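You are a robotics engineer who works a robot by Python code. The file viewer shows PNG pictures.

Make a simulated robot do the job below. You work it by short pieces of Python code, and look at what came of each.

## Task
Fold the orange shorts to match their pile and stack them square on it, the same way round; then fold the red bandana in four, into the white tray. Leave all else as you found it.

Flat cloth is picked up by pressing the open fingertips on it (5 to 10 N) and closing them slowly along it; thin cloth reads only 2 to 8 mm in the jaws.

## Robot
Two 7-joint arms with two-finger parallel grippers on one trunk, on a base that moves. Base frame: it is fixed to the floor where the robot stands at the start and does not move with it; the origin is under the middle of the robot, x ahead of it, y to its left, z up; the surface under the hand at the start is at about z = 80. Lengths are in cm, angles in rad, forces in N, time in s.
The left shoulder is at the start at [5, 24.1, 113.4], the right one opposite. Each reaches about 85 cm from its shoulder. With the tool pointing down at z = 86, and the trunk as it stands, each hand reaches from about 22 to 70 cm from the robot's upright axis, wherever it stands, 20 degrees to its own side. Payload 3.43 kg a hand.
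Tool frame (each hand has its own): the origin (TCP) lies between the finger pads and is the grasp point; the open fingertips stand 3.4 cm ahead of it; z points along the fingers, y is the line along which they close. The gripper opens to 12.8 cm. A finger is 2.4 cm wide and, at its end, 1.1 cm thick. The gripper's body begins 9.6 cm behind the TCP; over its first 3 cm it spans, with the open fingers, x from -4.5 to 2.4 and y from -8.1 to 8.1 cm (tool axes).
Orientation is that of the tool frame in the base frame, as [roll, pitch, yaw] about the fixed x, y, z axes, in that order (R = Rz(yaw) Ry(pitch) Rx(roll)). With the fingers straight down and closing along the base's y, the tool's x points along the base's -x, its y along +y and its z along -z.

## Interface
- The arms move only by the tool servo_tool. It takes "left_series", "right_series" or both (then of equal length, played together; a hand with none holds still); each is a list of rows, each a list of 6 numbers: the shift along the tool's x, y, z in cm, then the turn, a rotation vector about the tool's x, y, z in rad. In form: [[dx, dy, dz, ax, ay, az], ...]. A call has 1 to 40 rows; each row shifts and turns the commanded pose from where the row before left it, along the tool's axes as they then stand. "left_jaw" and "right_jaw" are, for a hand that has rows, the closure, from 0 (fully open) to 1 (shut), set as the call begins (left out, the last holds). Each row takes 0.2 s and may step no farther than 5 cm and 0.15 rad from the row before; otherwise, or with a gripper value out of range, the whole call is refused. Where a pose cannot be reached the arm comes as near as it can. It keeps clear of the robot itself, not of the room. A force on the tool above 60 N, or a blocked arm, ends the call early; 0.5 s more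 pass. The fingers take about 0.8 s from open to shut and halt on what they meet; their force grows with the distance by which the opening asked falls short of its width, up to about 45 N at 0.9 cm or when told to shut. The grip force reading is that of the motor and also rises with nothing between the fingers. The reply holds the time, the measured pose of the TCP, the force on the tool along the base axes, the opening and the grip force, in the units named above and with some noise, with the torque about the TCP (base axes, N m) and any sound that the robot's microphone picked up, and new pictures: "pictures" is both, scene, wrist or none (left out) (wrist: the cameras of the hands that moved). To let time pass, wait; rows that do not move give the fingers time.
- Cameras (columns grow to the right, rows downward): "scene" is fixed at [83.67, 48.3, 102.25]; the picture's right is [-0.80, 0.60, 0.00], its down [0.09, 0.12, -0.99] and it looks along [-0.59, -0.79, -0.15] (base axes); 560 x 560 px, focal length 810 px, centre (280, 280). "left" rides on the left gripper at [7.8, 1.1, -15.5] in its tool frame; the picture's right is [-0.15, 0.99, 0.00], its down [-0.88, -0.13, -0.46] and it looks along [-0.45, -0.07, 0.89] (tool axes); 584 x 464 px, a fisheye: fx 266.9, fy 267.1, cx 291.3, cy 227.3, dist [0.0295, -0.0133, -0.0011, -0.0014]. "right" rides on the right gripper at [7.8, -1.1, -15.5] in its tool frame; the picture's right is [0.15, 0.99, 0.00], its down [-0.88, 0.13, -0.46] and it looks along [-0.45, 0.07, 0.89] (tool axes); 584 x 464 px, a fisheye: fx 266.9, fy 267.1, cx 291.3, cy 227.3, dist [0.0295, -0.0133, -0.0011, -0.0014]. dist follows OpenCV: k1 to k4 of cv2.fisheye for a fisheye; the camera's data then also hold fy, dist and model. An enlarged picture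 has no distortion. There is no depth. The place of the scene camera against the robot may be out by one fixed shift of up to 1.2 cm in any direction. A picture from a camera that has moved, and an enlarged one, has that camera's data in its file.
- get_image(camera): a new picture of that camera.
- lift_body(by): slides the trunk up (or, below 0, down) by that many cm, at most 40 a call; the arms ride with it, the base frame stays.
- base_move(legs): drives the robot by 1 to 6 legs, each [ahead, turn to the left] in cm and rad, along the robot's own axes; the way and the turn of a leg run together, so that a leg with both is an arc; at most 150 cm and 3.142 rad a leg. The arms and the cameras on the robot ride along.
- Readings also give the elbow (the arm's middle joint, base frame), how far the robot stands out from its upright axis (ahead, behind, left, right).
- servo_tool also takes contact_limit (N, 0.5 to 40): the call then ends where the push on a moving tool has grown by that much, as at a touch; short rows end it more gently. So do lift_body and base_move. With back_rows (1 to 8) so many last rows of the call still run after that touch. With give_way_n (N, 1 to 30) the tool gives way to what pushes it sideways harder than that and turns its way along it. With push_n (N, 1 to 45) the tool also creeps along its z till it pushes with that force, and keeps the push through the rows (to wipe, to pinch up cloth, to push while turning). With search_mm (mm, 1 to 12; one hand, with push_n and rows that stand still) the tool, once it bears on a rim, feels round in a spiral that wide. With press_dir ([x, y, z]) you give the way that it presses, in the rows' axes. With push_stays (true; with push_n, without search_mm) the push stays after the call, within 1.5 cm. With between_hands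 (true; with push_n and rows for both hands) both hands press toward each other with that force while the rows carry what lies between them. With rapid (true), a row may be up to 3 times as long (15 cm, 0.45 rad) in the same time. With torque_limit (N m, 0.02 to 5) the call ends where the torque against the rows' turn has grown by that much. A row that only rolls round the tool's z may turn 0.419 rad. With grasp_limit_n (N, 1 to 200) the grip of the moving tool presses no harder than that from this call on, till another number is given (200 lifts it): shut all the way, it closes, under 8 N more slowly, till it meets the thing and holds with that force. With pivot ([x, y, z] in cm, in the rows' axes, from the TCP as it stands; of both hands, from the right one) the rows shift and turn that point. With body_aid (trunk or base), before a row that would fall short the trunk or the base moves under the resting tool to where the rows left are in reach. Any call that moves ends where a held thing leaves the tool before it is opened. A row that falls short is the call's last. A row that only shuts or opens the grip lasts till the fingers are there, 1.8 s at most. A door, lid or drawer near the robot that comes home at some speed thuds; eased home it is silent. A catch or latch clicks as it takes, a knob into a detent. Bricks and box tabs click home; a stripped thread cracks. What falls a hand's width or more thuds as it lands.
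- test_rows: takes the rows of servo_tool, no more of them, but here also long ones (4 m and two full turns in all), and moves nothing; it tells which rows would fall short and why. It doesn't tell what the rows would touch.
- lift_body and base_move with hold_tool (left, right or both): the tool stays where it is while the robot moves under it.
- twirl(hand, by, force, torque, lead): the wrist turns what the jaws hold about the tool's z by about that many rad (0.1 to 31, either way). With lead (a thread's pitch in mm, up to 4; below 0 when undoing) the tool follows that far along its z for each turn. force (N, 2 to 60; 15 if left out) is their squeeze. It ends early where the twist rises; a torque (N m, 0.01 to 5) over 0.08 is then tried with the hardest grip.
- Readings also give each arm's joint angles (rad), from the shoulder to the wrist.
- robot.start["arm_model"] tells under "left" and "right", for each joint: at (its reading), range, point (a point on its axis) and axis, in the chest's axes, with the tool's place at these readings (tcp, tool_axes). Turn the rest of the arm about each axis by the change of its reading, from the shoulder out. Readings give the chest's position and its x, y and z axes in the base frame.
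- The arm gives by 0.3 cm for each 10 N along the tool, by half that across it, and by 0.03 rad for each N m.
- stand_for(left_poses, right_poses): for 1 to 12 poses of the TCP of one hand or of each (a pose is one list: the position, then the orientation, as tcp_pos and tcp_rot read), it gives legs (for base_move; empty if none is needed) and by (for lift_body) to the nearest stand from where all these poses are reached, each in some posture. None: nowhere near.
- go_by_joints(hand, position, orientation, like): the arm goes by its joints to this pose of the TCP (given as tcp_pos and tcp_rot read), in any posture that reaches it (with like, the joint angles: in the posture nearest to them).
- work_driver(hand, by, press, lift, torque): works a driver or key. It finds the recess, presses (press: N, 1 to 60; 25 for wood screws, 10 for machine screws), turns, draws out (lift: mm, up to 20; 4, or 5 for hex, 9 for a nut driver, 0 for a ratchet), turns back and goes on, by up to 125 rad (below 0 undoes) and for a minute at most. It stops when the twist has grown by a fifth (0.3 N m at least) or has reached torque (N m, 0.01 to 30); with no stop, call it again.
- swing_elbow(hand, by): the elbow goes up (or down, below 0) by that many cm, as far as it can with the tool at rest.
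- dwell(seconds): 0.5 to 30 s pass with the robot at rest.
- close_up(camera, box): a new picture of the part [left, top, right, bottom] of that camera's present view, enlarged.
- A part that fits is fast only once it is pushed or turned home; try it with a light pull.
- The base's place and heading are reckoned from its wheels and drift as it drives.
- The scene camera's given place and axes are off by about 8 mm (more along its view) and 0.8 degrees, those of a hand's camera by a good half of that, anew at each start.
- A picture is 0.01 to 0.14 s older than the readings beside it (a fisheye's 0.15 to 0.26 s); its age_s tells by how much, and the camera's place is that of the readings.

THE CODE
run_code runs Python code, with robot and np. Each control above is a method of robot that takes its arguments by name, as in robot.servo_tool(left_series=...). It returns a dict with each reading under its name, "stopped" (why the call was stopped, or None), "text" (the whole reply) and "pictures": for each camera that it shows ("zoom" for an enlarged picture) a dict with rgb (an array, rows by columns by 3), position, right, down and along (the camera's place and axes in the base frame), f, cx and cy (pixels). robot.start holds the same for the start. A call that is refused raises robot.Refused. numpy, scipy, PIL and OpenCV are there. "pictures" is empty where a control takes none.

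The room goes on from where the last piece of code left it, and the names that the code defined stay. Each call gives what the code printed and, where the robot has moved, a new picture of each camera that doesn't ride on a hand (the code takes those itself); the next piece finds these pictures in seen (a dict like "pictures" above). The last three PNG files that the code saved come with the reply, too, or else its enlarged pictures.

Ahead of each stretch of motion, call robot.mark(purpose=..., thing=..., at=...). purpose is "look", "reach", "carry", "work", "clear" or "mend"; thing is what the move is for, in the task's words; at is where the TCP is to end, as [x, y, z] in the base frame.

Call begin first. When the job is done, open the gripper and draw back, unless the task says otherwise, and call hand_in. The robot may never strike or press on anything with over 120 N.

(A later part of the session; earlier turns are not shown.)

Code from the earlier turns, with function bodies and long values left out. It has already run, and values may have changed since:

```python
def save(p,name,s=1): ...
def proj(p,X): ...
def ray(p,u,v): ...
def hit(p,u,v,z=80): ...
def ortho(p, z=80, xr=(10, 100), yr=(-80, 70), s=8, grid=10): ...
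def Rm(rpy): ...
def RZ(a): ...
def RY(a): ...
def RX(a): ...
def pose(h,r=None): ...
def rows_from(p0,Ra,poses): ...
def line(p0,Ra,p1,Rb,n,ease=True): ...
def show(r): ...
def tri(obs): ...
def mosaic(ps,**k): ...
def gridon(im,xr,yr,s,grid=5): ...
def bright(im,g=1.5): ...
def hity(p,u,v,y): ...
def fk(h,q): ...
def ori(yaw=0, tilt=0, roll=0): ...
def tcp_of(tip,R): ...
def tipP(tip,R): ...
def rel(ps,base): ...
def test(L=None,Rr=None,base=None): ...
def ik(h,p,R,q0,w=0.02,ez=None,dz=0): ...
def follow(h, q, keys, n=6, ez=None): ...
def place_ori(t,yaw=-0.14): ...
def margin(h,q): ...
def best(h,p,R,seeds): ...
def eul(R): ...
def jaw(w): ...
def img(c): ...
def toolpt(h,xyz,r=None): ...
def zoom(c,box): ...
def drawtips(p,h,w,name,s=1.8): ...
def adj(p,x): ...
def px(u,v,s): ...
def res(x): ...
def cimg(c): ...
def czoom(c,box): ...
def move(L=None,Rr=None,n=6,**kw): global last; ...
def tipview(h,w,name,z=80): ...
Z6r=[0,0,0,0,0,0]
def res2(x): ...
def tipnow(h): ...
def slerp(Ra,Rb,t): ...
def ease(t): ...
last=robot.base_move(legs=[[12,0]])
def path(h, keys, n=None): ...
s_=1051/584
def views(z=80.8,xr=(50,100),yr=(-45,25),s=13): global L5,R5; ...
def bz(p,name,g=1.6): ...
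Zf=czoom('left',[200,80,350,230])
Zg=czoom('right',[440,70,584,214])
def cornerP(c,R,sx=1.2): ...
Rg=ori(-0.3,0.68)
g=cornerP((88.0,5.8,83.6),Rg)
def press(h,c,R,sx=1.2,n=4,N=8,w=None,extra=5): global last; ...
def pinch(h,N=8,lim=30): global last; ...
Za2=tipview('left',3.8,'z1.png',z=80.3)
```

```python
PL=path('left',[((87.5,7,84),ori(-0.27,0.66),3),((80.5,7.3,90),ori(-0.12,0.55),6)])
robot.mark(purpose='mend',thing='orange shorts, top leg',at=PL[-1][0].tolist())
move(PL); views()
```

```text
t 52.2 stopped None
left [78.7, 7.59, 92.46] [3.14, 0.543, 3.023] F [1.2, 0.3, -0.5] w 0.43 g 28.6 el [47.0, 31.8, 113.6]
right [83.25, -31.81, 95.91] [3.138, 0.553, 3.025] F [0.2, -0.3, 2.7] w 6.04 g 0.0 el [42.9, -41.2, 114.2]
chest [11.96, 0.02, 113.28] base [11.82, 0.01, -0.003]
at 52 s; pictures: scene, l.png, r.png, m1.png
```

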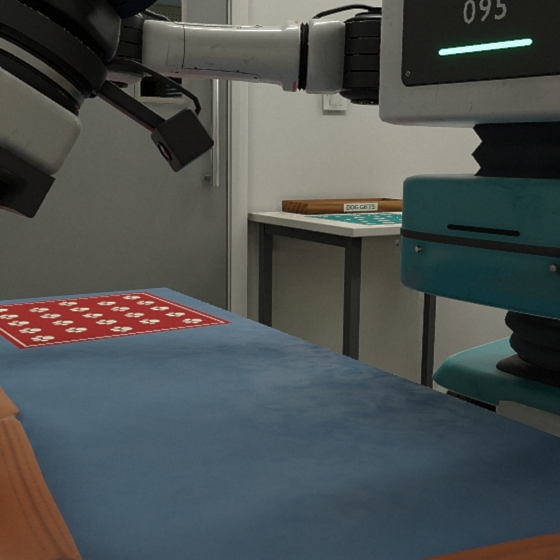

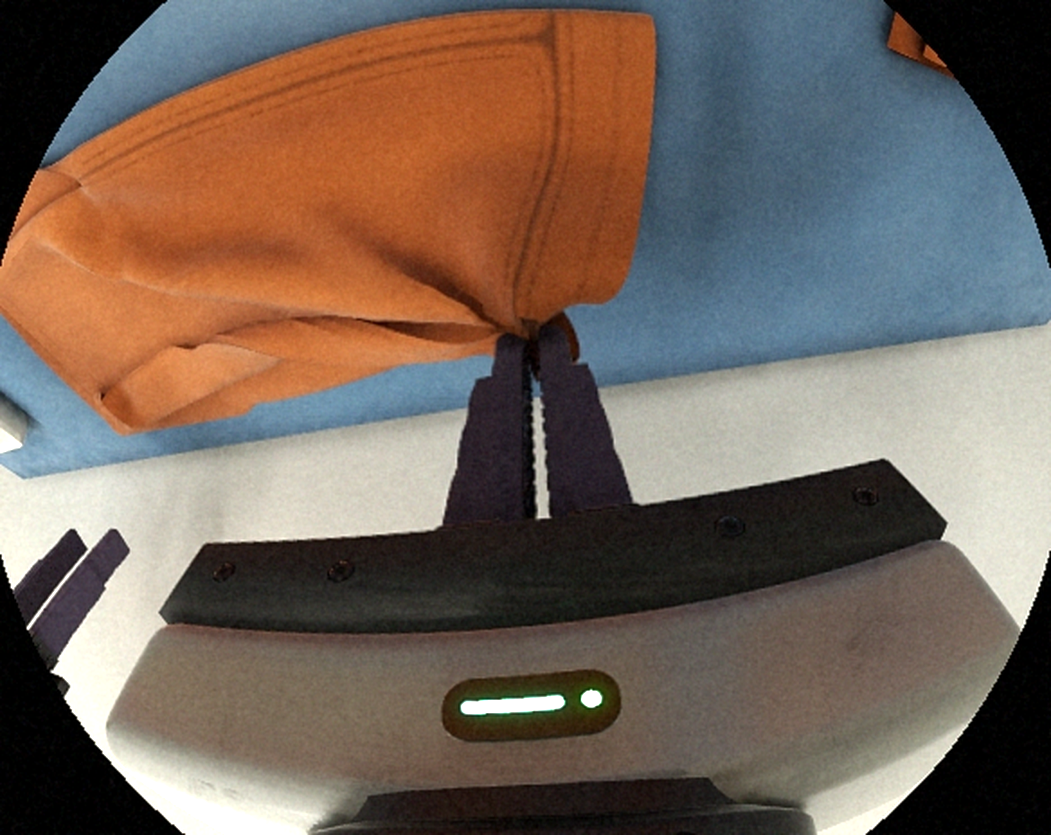

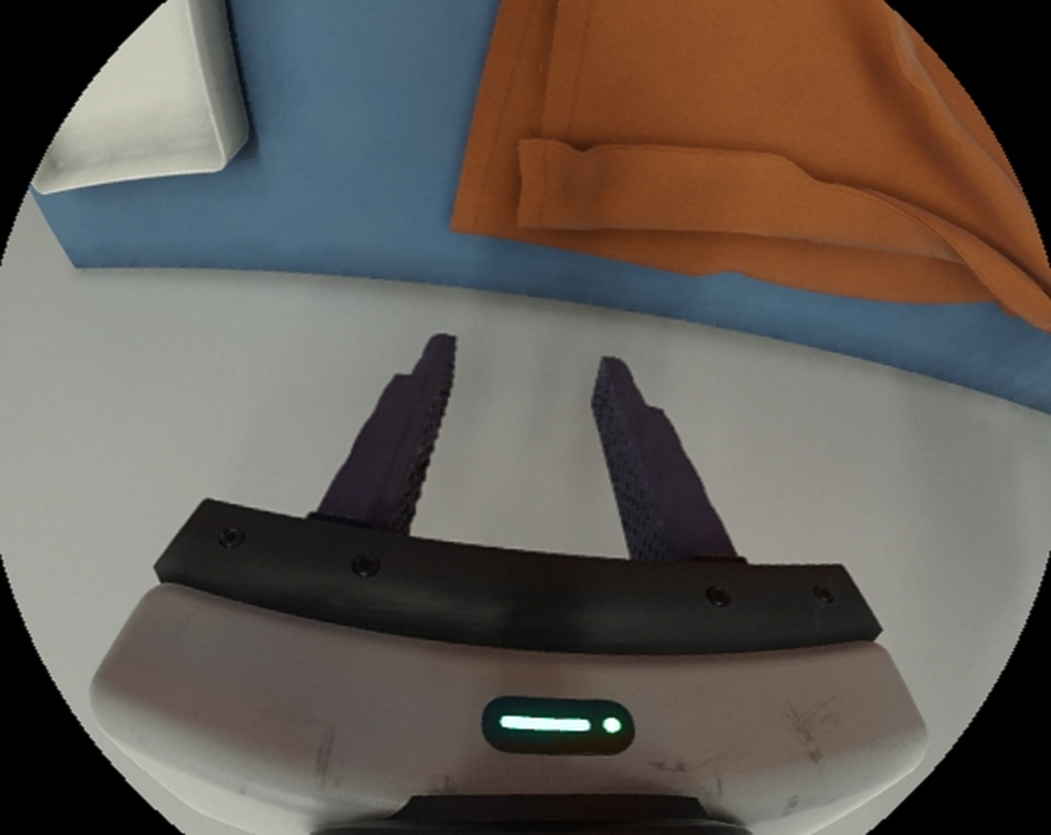

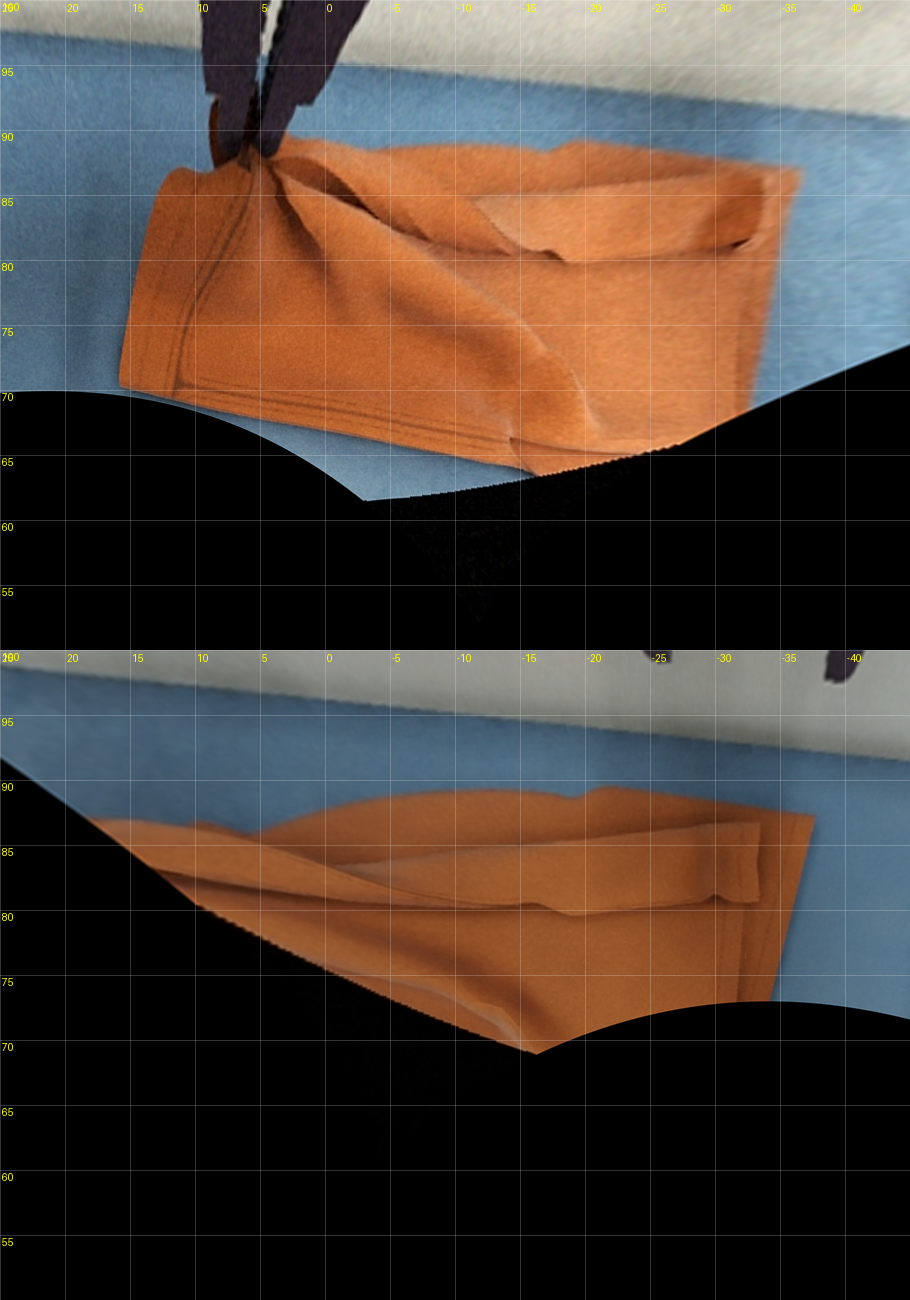

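```python
def xo(t,yaw=0.1,lean=0): return RZ(yaw)@RY(-t)@RX(lean)@ori(-np.pi/2)
def nearP(c,R,w,sg=-1): return (np.array(c,float)-R@np.array([0,sg*w/2,3.4]),R)
Rl=RX(-0.3)@pose('left')[1]; print(Rl[:,2])
PL=path('left',[(tipnow('left'),Rl,14)])
g=nearP((77.6,-11.5,85.5),xo(0.35),6.8)
PR=line(*pose('right'),*g,14)
tx=test(PL,PR+[nearP((77.6,-11.5,81.3),xo(0.35),6.8),nearP((82.3,-12.5,81.3),xo(0.38),2.5),nearP((85,-29,81.3),xo(0.5),2.5)]) if False else test(PL,PR); print(tx)
print(test(None,[g,nearP((77.6,-11.5,81.3),xo(0.35),6.8),nearP((82.3,-12.5,81.3),xo(0.38),2.5),nearP((85,-29,81.3),xo(0.5),2.5)]))
print(np.abs(np.array(rows_from(*pose('right'),PR))[:,3:]).max(), np.linalg.norm(np.array(rows_from(*pose('right'),PR))[:,3:],axis=1).max())
```

```text
[ 0.5132653  -0.3099057  -0.80032318]
every row is in reach
every row is in reach
0.1250616530906175 0.12697106742164044
at 52 s; pictures: scene
```

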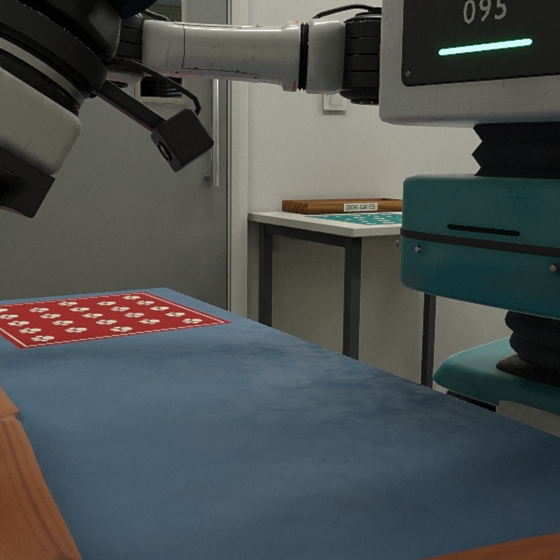

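```python
robot.mark(purpose='mend',thing='orange shorts, turned-back edge',at=g[0].tolist())
move(PL,PR,right_jaw=jaw(6.8))
Zg=tipview('right',6.8,'z1.png',z=81.2); Zh=czoom('left',[70,70,270,270]); bz(Zh,'z2.png'); save(img('right'),'r.png',1.8)
```

```text
t 55.5 stopped None
left [78.7, 8.37, 92.25] [-2.787, 0.552, -3.077] F [0.6, 0.6, 0.4] w 0.43 g 28.6 el [45.2, 36.8, 110.7]
right [79.66, -11.22, 89.9] [2.798, 0.002, 1.663] F [1.0, -1.4, -0.2] w 6.84 g 0.1 el [47.5, -29.7, 111.2]
chest [11.96, 0.02, 113.28] base [11.82, 0.01, -0.003]
at 56 s; pictures: scene, z1.png, z2.png, r.png
```

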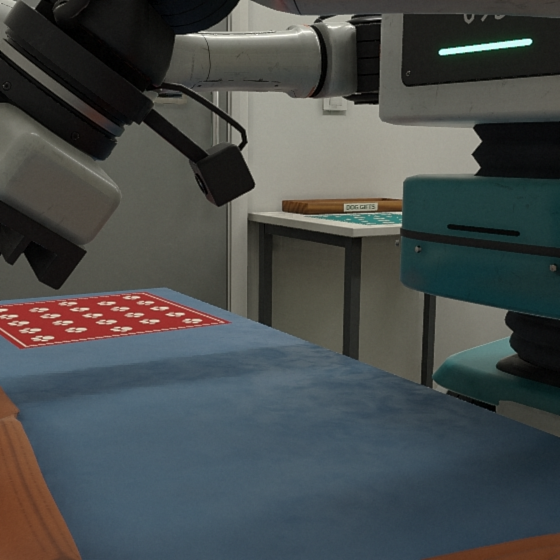

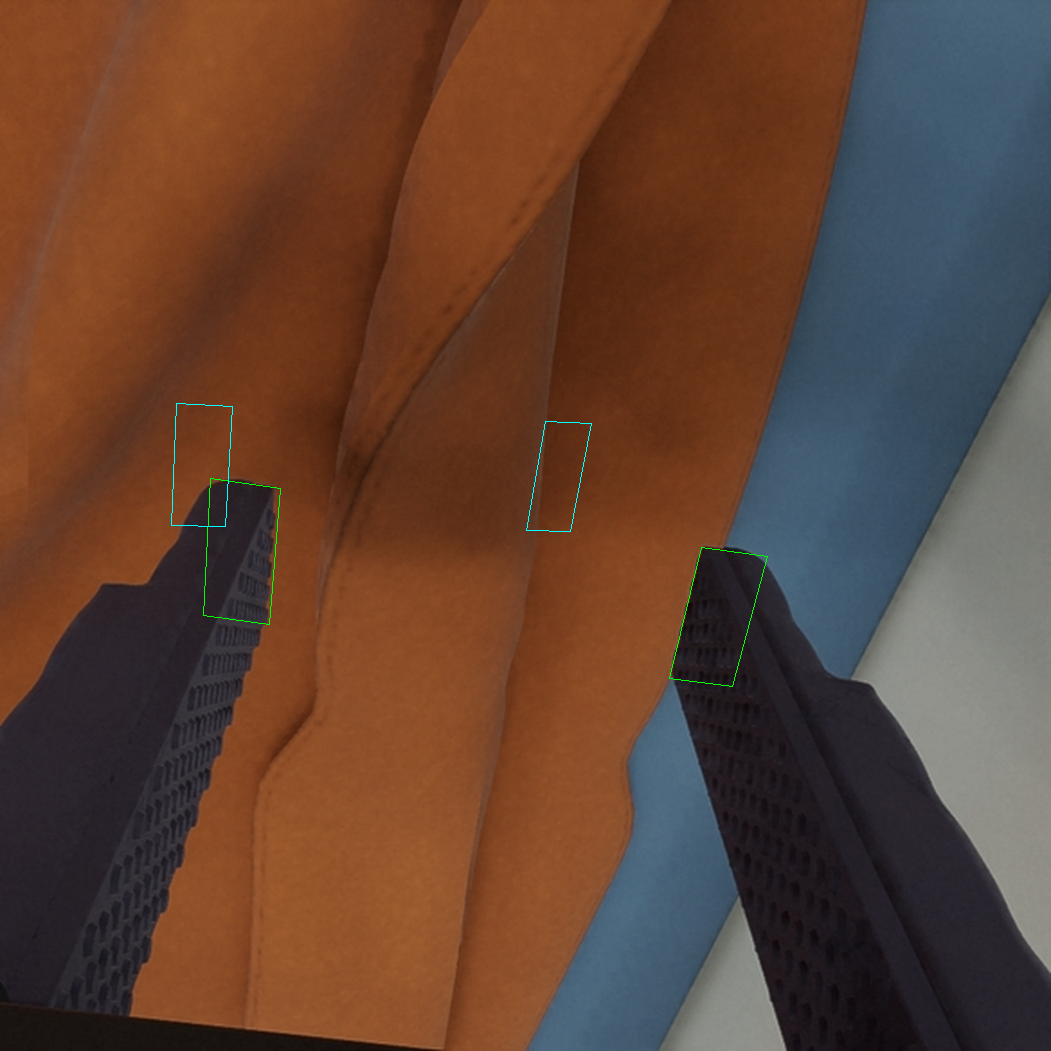

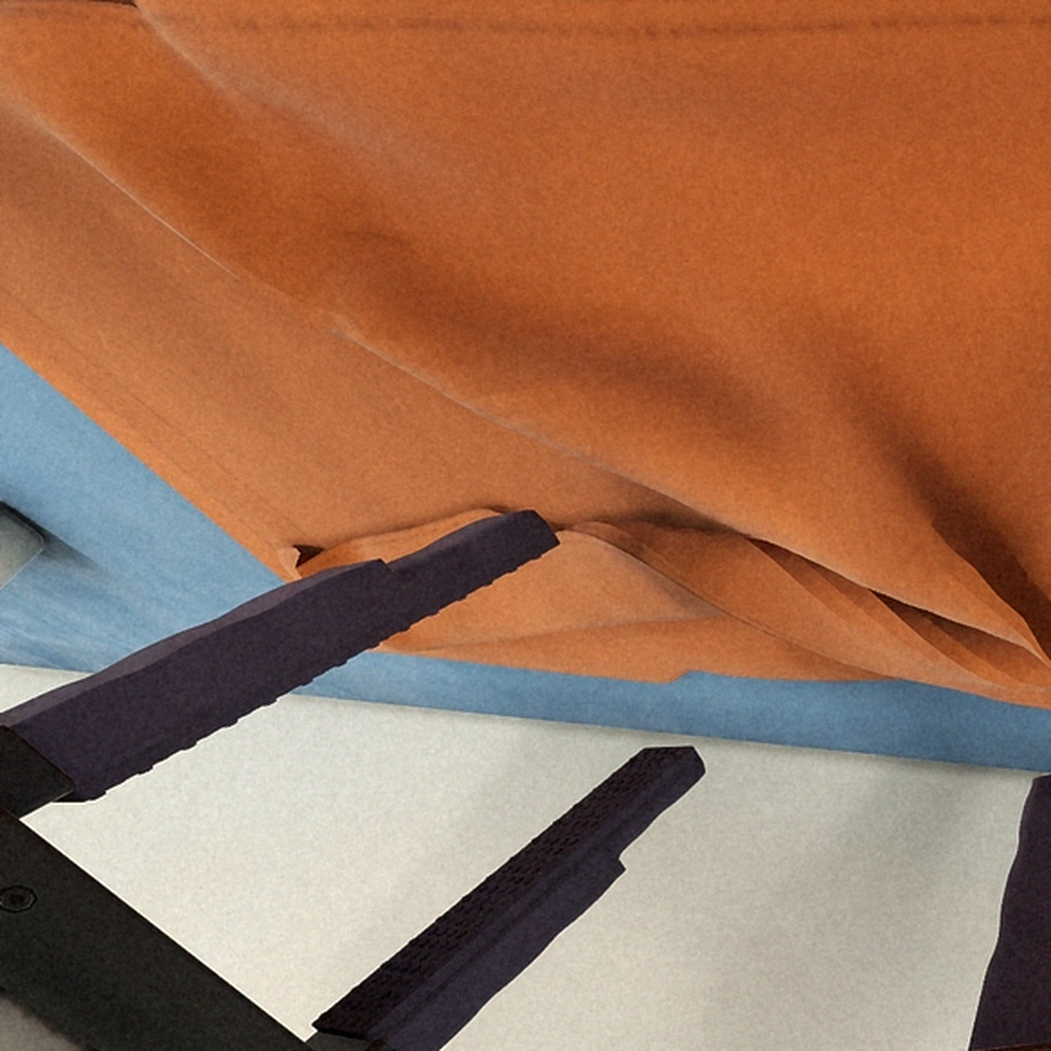

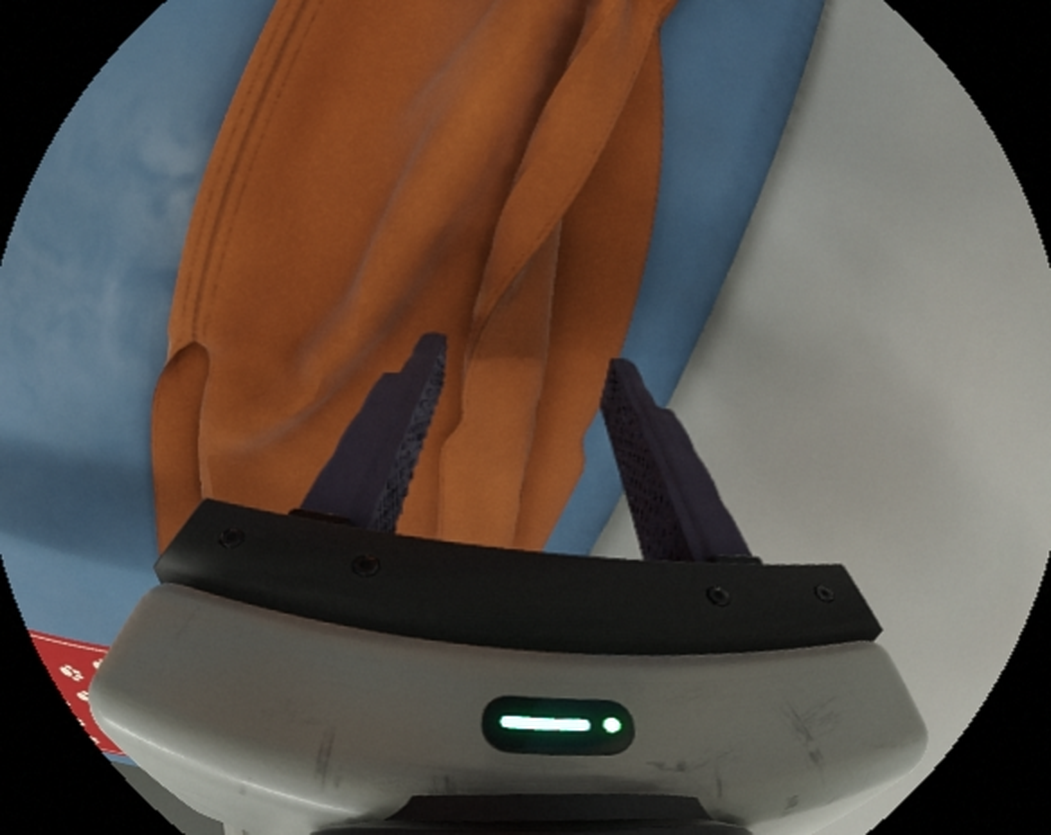

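```python
def ppath(h,keys):
    out=[];p,R=pose(h)
    for (q,Q),m in keys:
        out+=line(p,R,q,Q,m,False); p,R=q,Q
    return out
move(None,ppath('right',[(nearP((78.0,-12.3,82.2),xo(0.33),6.8),2),(nearP((78.2,-12.4,81.15),xo(0.33),6.8),2)]))
move(None,ppath('right',[(nearP((80.6,-12.6,81.15),xo(0.33),2.8),3),(nearP((82.8,-13.3,81.2),xo(0.35),2.8),4)]),right_jaw=jaw(2.8))
Zg=tipview('right',2.8,'z1.png',z=81.2); Zh=czoom('left',[70,70,270,270]); bz(Zh,'z2.png'); save(img('right'),'r.png',1.8)
```

```text
t 56.7 stopped None
left [78.72, 8.38, 92.26] [-2.789, 0.552, -3.077] F [0.6, 0.3, 0.2] w 0.43 g 28.4 el [45.2, 36.8, 110.7]
right [80.32, -12.26, 85.45] [2.801, -0.005, 1.674] F [0.9, 1.4, 0.7] w 6.84 g 0.0 el [47.3, -29.5, 109.0]
chest [11.96, 0.01, 113.28] base [11.82, 0.01, -0.003]
t 58.4 stopped None
left [78.72, 8.35, 92.25] [-2.787, 0.552, -3.075] F [0.9, -0.8, -0.2] w 0.43 g 28.2 el [45.2, 36.8, 110.7]
right [82.92, -13.15, 84.91] [2.799, 0.004, 1.674] F [0.1, 1.4, 2.8] w 2.77 g 0.3 el [47.7, -26.2, 109.1]
chest [11.95, 0.02, 113.28] base [11.82, 0.01, -0.003]
at 59 s; pictures: scene, z1.png, z2.png, r.png
```

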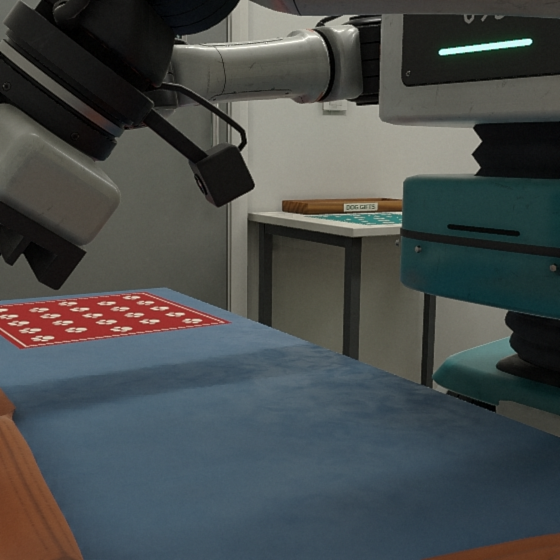

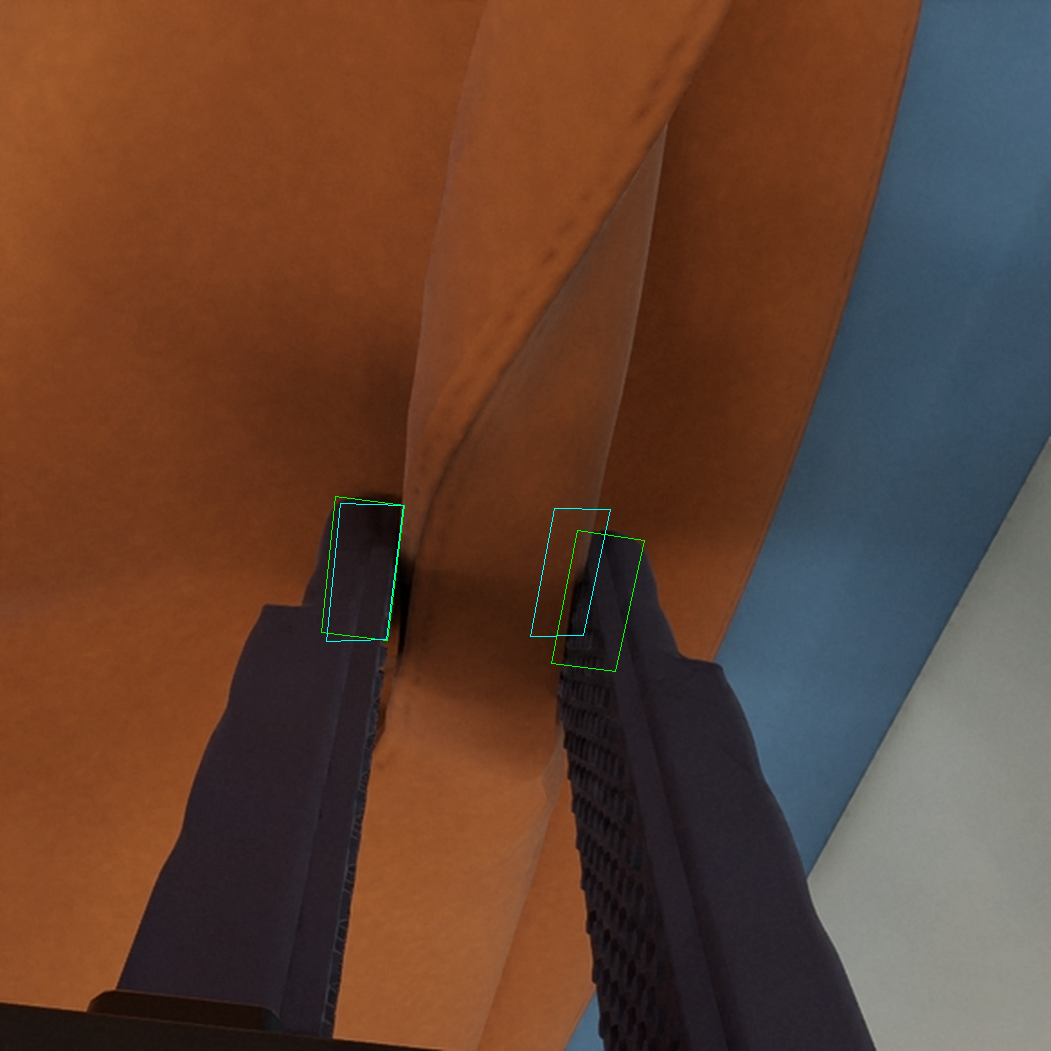

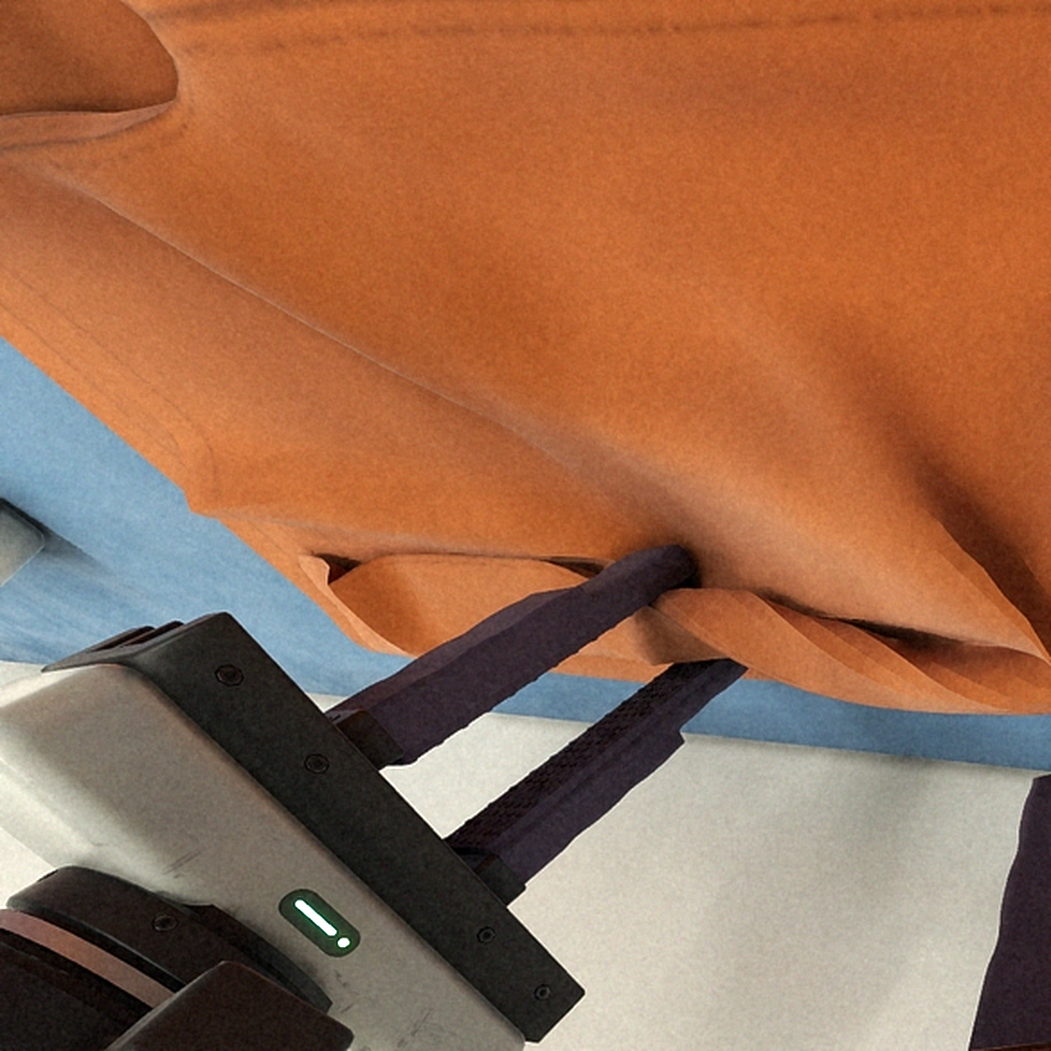

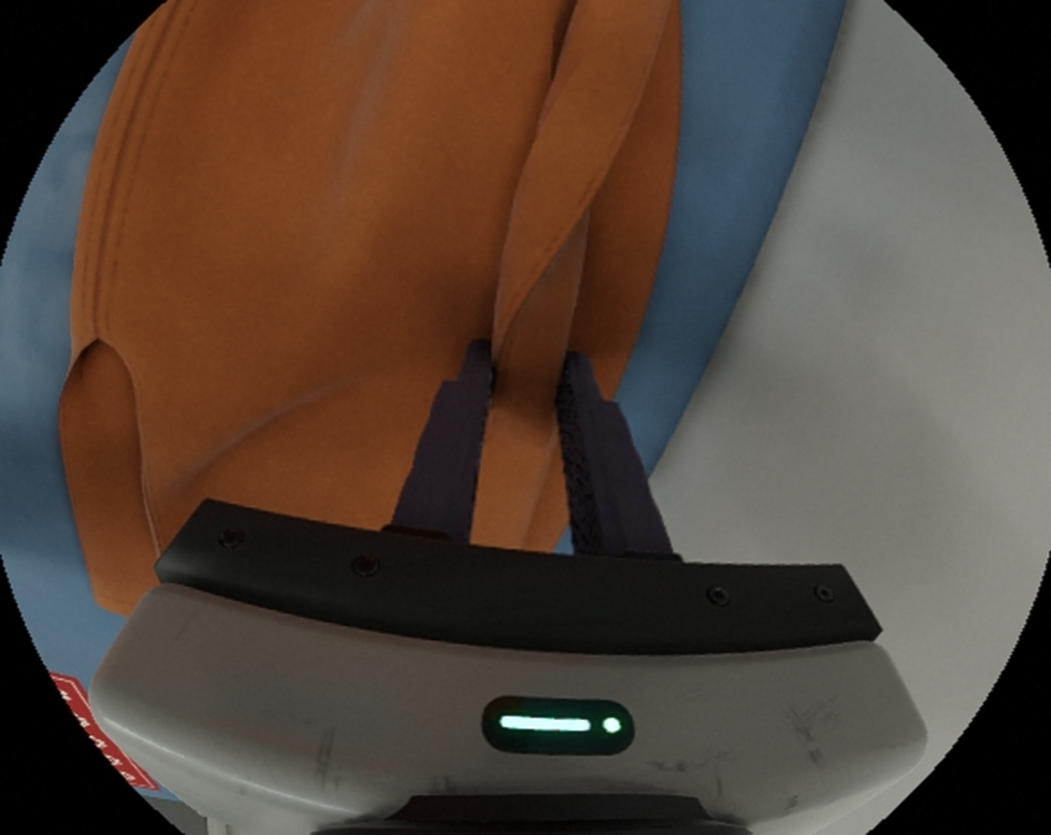

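```python
last=robot.servo_tool(right_series=[Z6r]*3,right_jaw=1,grasp_limit_n=30); show(last)
print(tipnow('left'),tipnow('right'))
PL=path('left',[((77,8.3,91.5),ori(-0.12,0.5),5),((71,9.3,93.5),ori(-0.12,0.45),5)])
PR=path('right',[((81,-13.0,90),xo(0.33,0.0),5),((73,-12.2,97),xo(0.3,-0.1),5)])
# keep the left wrist leaning aside
PL=[tipP(p+3.4*R[:,2],RX(-0.3)@R) if i>=5 else tipP(p+3.4*R[:,2],slerp(pose('left')[1],RX(-0.3)@ori(-0.12,0.5),(i+1)/5)) for i,(p,R) in enumerate(PL)]
tx=test(PL,PR); print(tx)
if tx.startswith('every') and last['right_gripper_width']>0.2:
    robot.mark(purpose='mend',thing='orange shorts, top leg',at=PR[-1][0].tolist())
    move(PL,PR); views(xr=(45,100))
```

```text
t 60.9 stopped None
left [78.72, 8.38, 92.25] [-2.787, 0.552, -3.077] F [0.9, 0.0, 0.2] w 0.43 g 28.6 el [45.2, 36.8, 110.7]
right [82.92, -13.23, 84.94] [2.796, 0.004, 1.674] F [-0.6, 0.3, 4.1] w 0.34 g 27.8 el [47.7, -26.4, 109.1]
chest [11.95, 0.02, 113.28] base [11.82, 0.01, -0.003]
[80.46472292  7.3098778  89.53508188] [ 84.06695475 -13.12407232  81.74105109]
every row is in reach
t 63.4 stopped None
left [69.48, 10.37, 96.42] [-2.813, 0.464, -3.117] F [1.5, -1.3, -0.3] w 0.43 g 28.5 el [42.2, 42.3, 113.4]
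right [72.03, -12.14, 100.13] [2.843, -0.004, 1.471] F [0.2, 0.5, 2.7] w 0.34 g 27.2 el [46.3, -34.0, 116.1]
chest [11.98, 0.01, 113.21] base [11.82, 0.01, -0.003]
at 63 s; pictures: scene, l.png, r.png, m1.png
```

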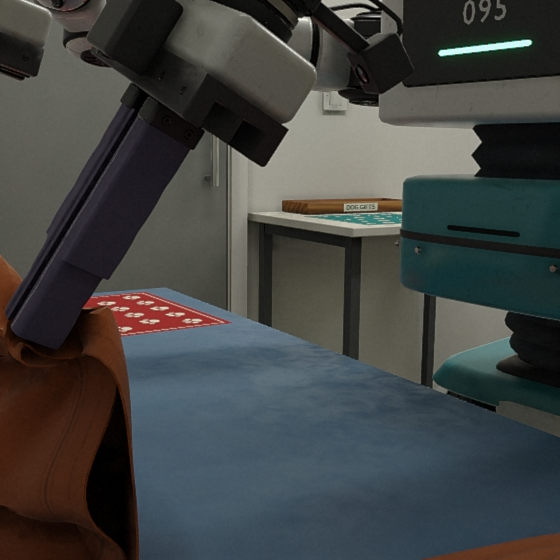

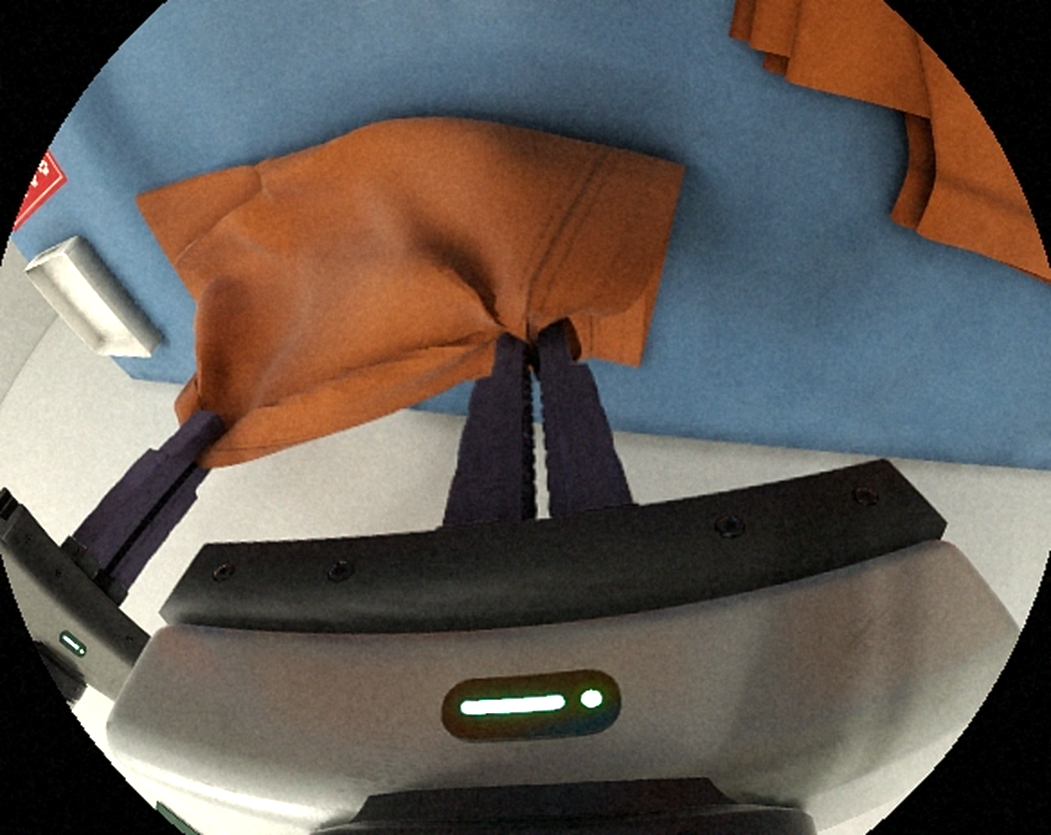

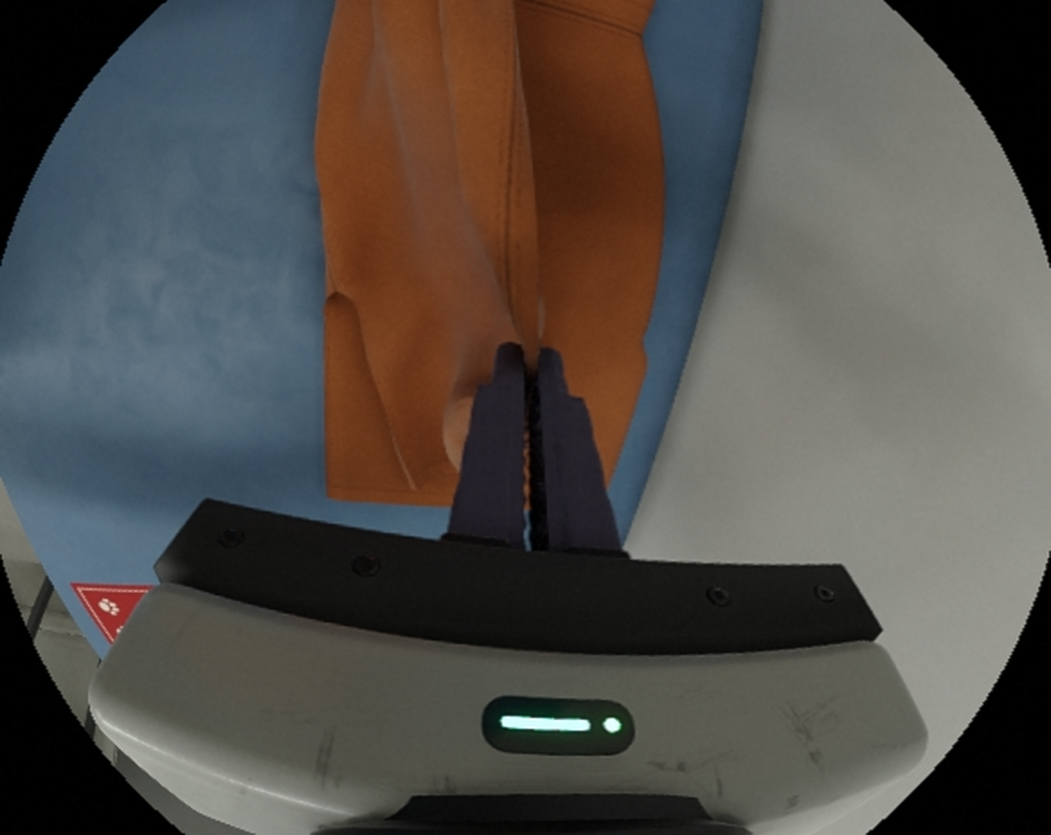

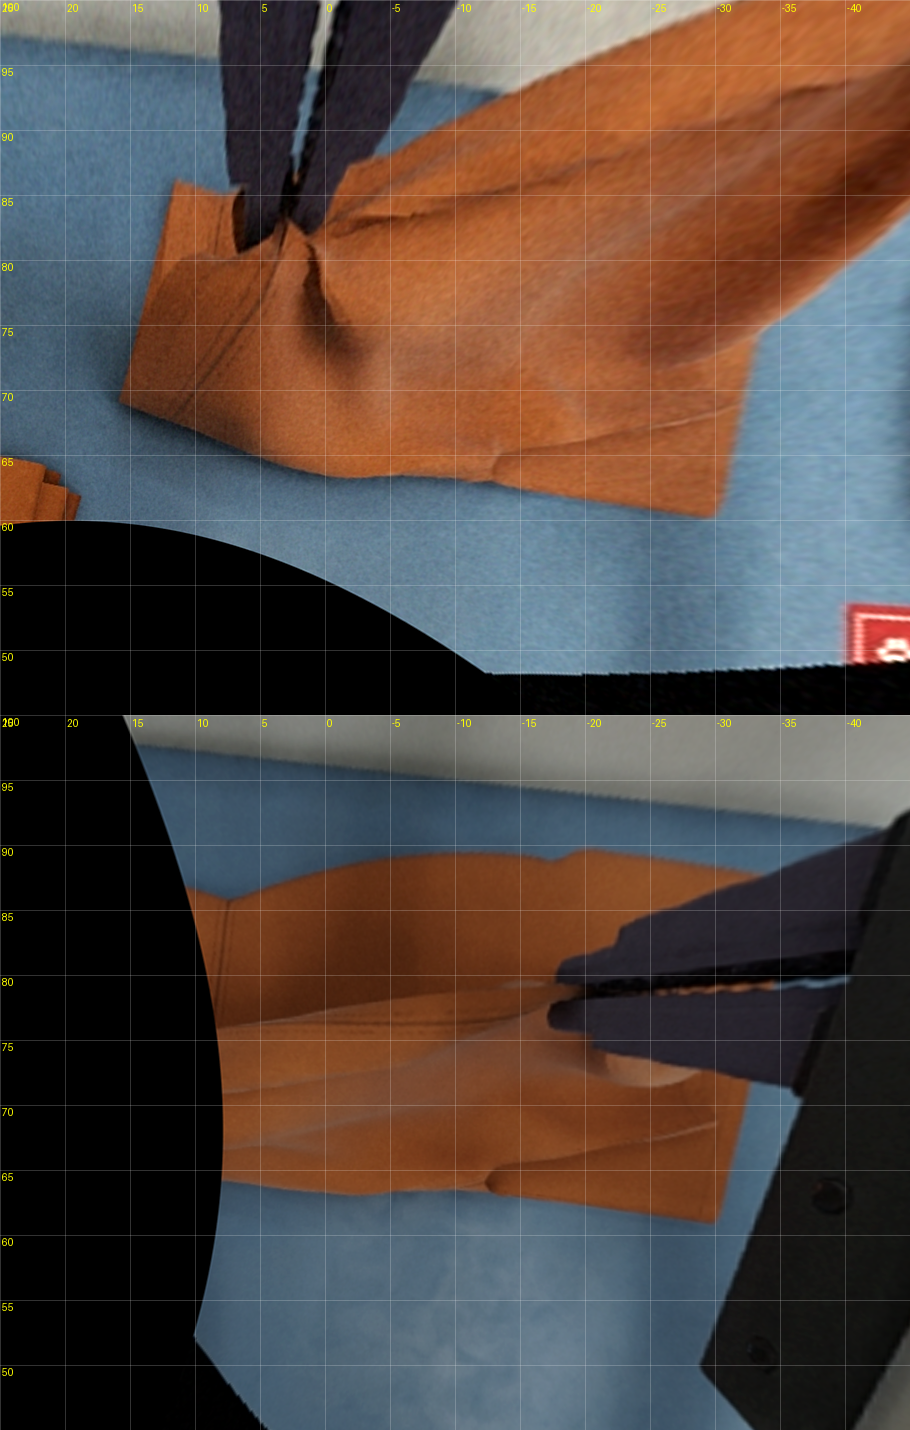

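```python
lo=lambda t,r=-0.2,y=-0.12: RX(r)@ori(y,t)
PL=path('left',[((66.5,9.6,95),lo(0.35),3),((56,10.3,91),lo(0.2),5),((50,10.6,90.5),lo(0.1),3)])
PR=path('right',[((64,-10.8,102),xo(0.2,-0.12),3),((51,-9.4,99.5),xo(0.05,-0.12),5),((45,-9,99),xo(0,-0.12),3)])
print([round(float(np.linalg.norm((a[0]+3.4*a[1][:,2])-(b[0]+3.4*b[1][:,2]))),1) for a,b in zip(PL,PR)])
tx=test(PL,PR); print(tx)
if tx.startswith('every'):
    robot.mark(purpose='mend',thing='orange shorts, draw nearer',at=PR[-1][0].tolist())
    move(PL,PR); views(xr=(35,100))
```

```text
[21.6, 21.6, 21.7, 21.7, 21.8, 21.9, 21.9, 22.0, 22.0, 22.0, 21.9]
every row is in reach
t 66.8 stopped None
left [49.61, 11.25, 93.87] [-2.941, 0.12, 3.046] F [0.1, -0.8, 1.3] w 0.43 g 28.3 el [39.7, 45.2, 114.2]
right [45.04, -8.89, 102.38] [3.14, 0.002, 1.45] F [0.6, 2.3, -0.1] w 0.34 g 28.1 el [43.4, -38.4, 121.0]
chest [11.97, 0.03, 113.28] base [11.82, 0.01, -0.003]
at 67 s; pictures: scene, l.png, r.png, m1.png
```

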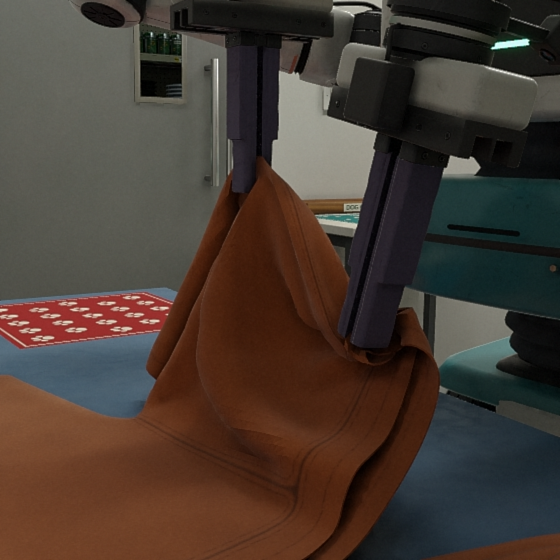

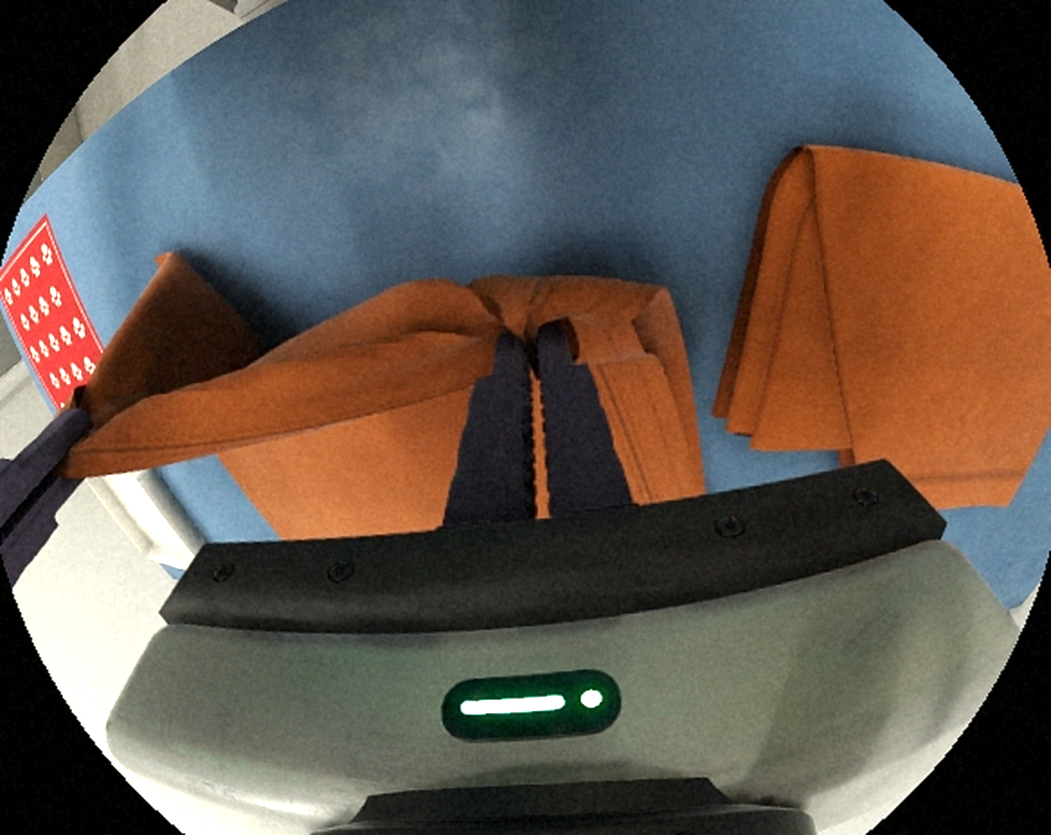

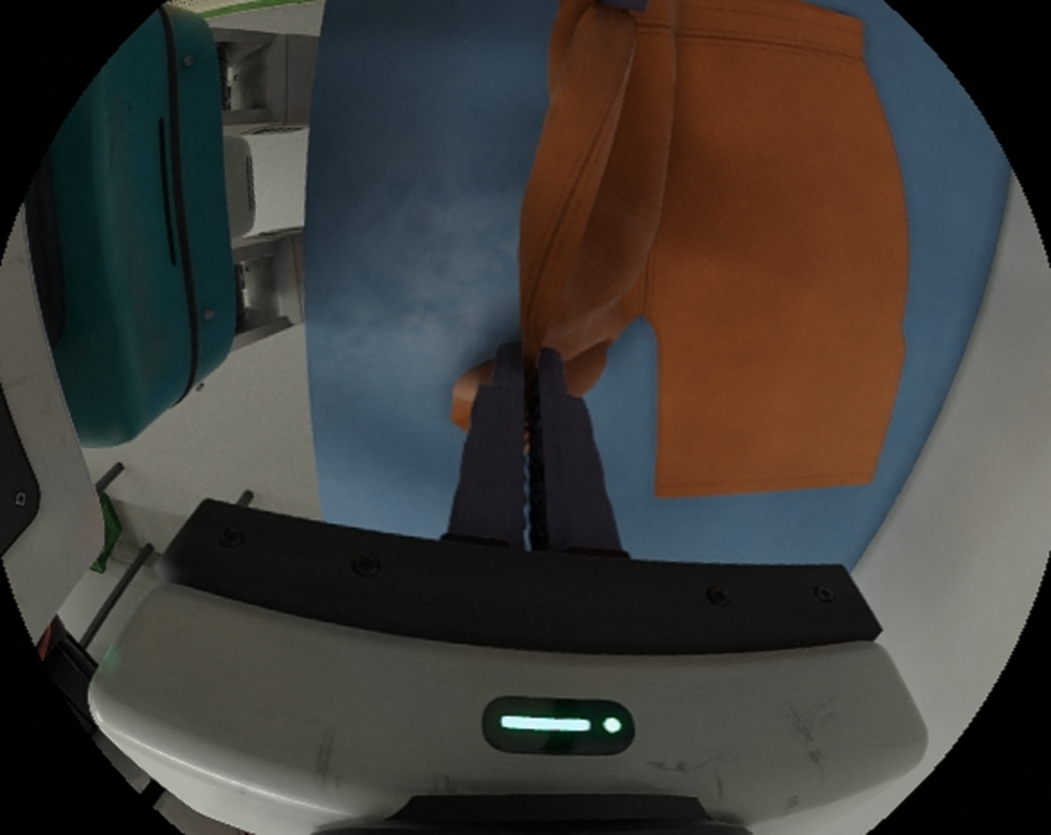

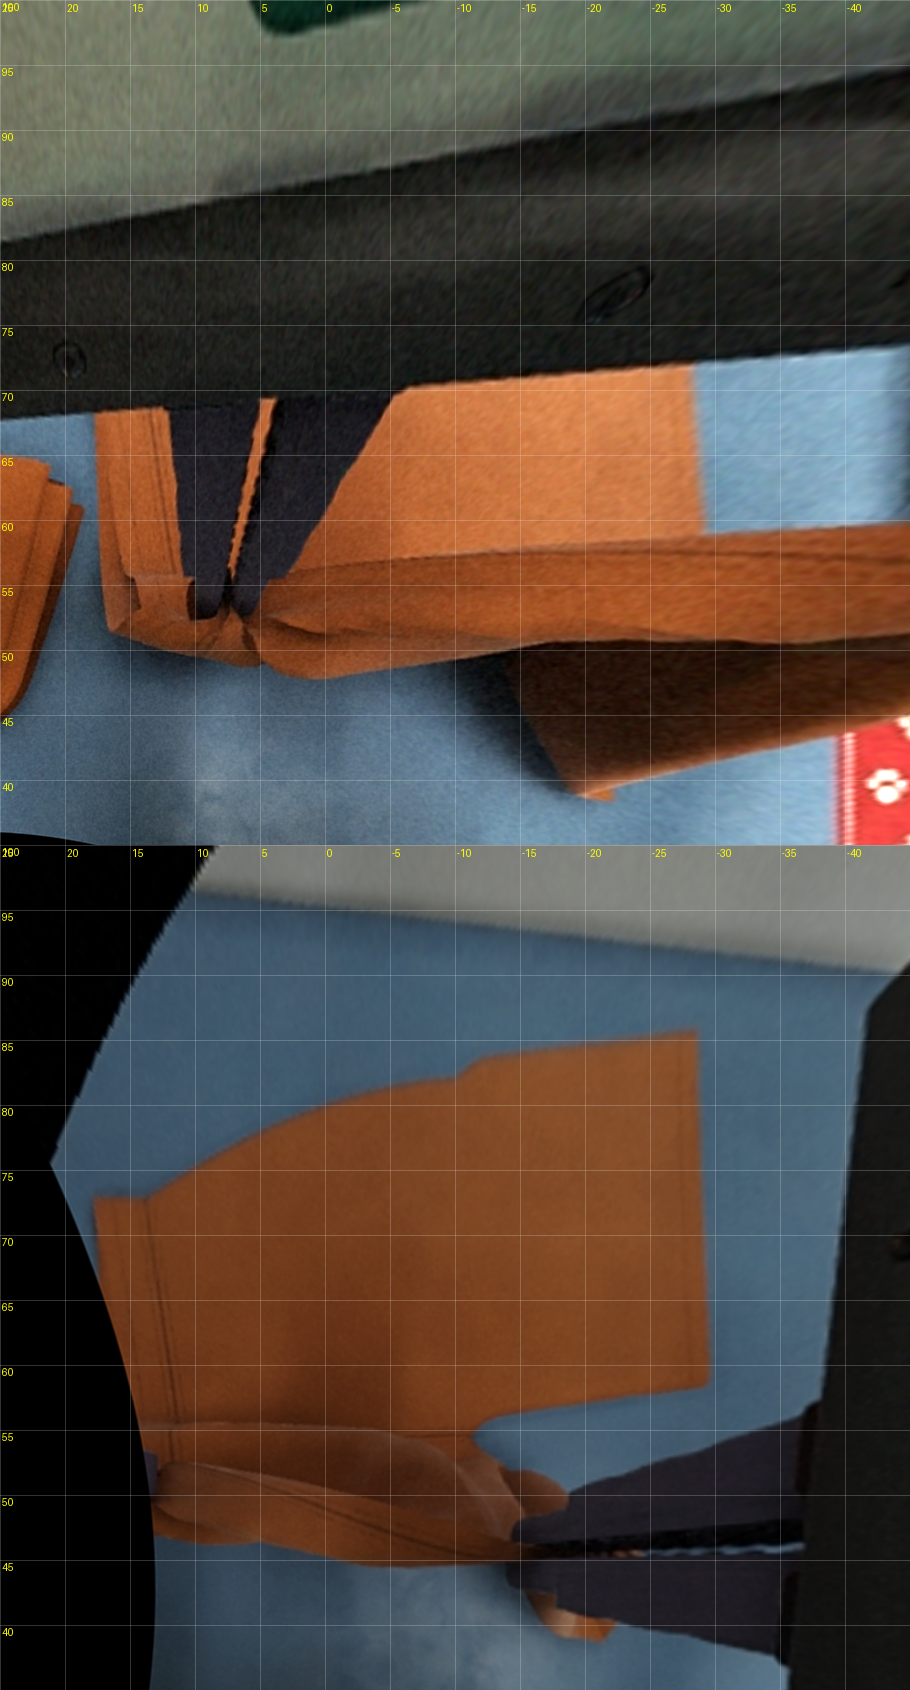

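```python
Zs=czoom('scene',[100,150,380,430]); bz(Zs,'z1.png',1.7)
Zh=czoom('left',[20,120,170,270]); bz(Zh,'z2.png',2.0)
Zg=czoom('right',[230,140,390,300]); bz(Zg,'z3.png',1.6)
```

```text
at 68 s; pictures: z1.png, z2.png, z3.png
```

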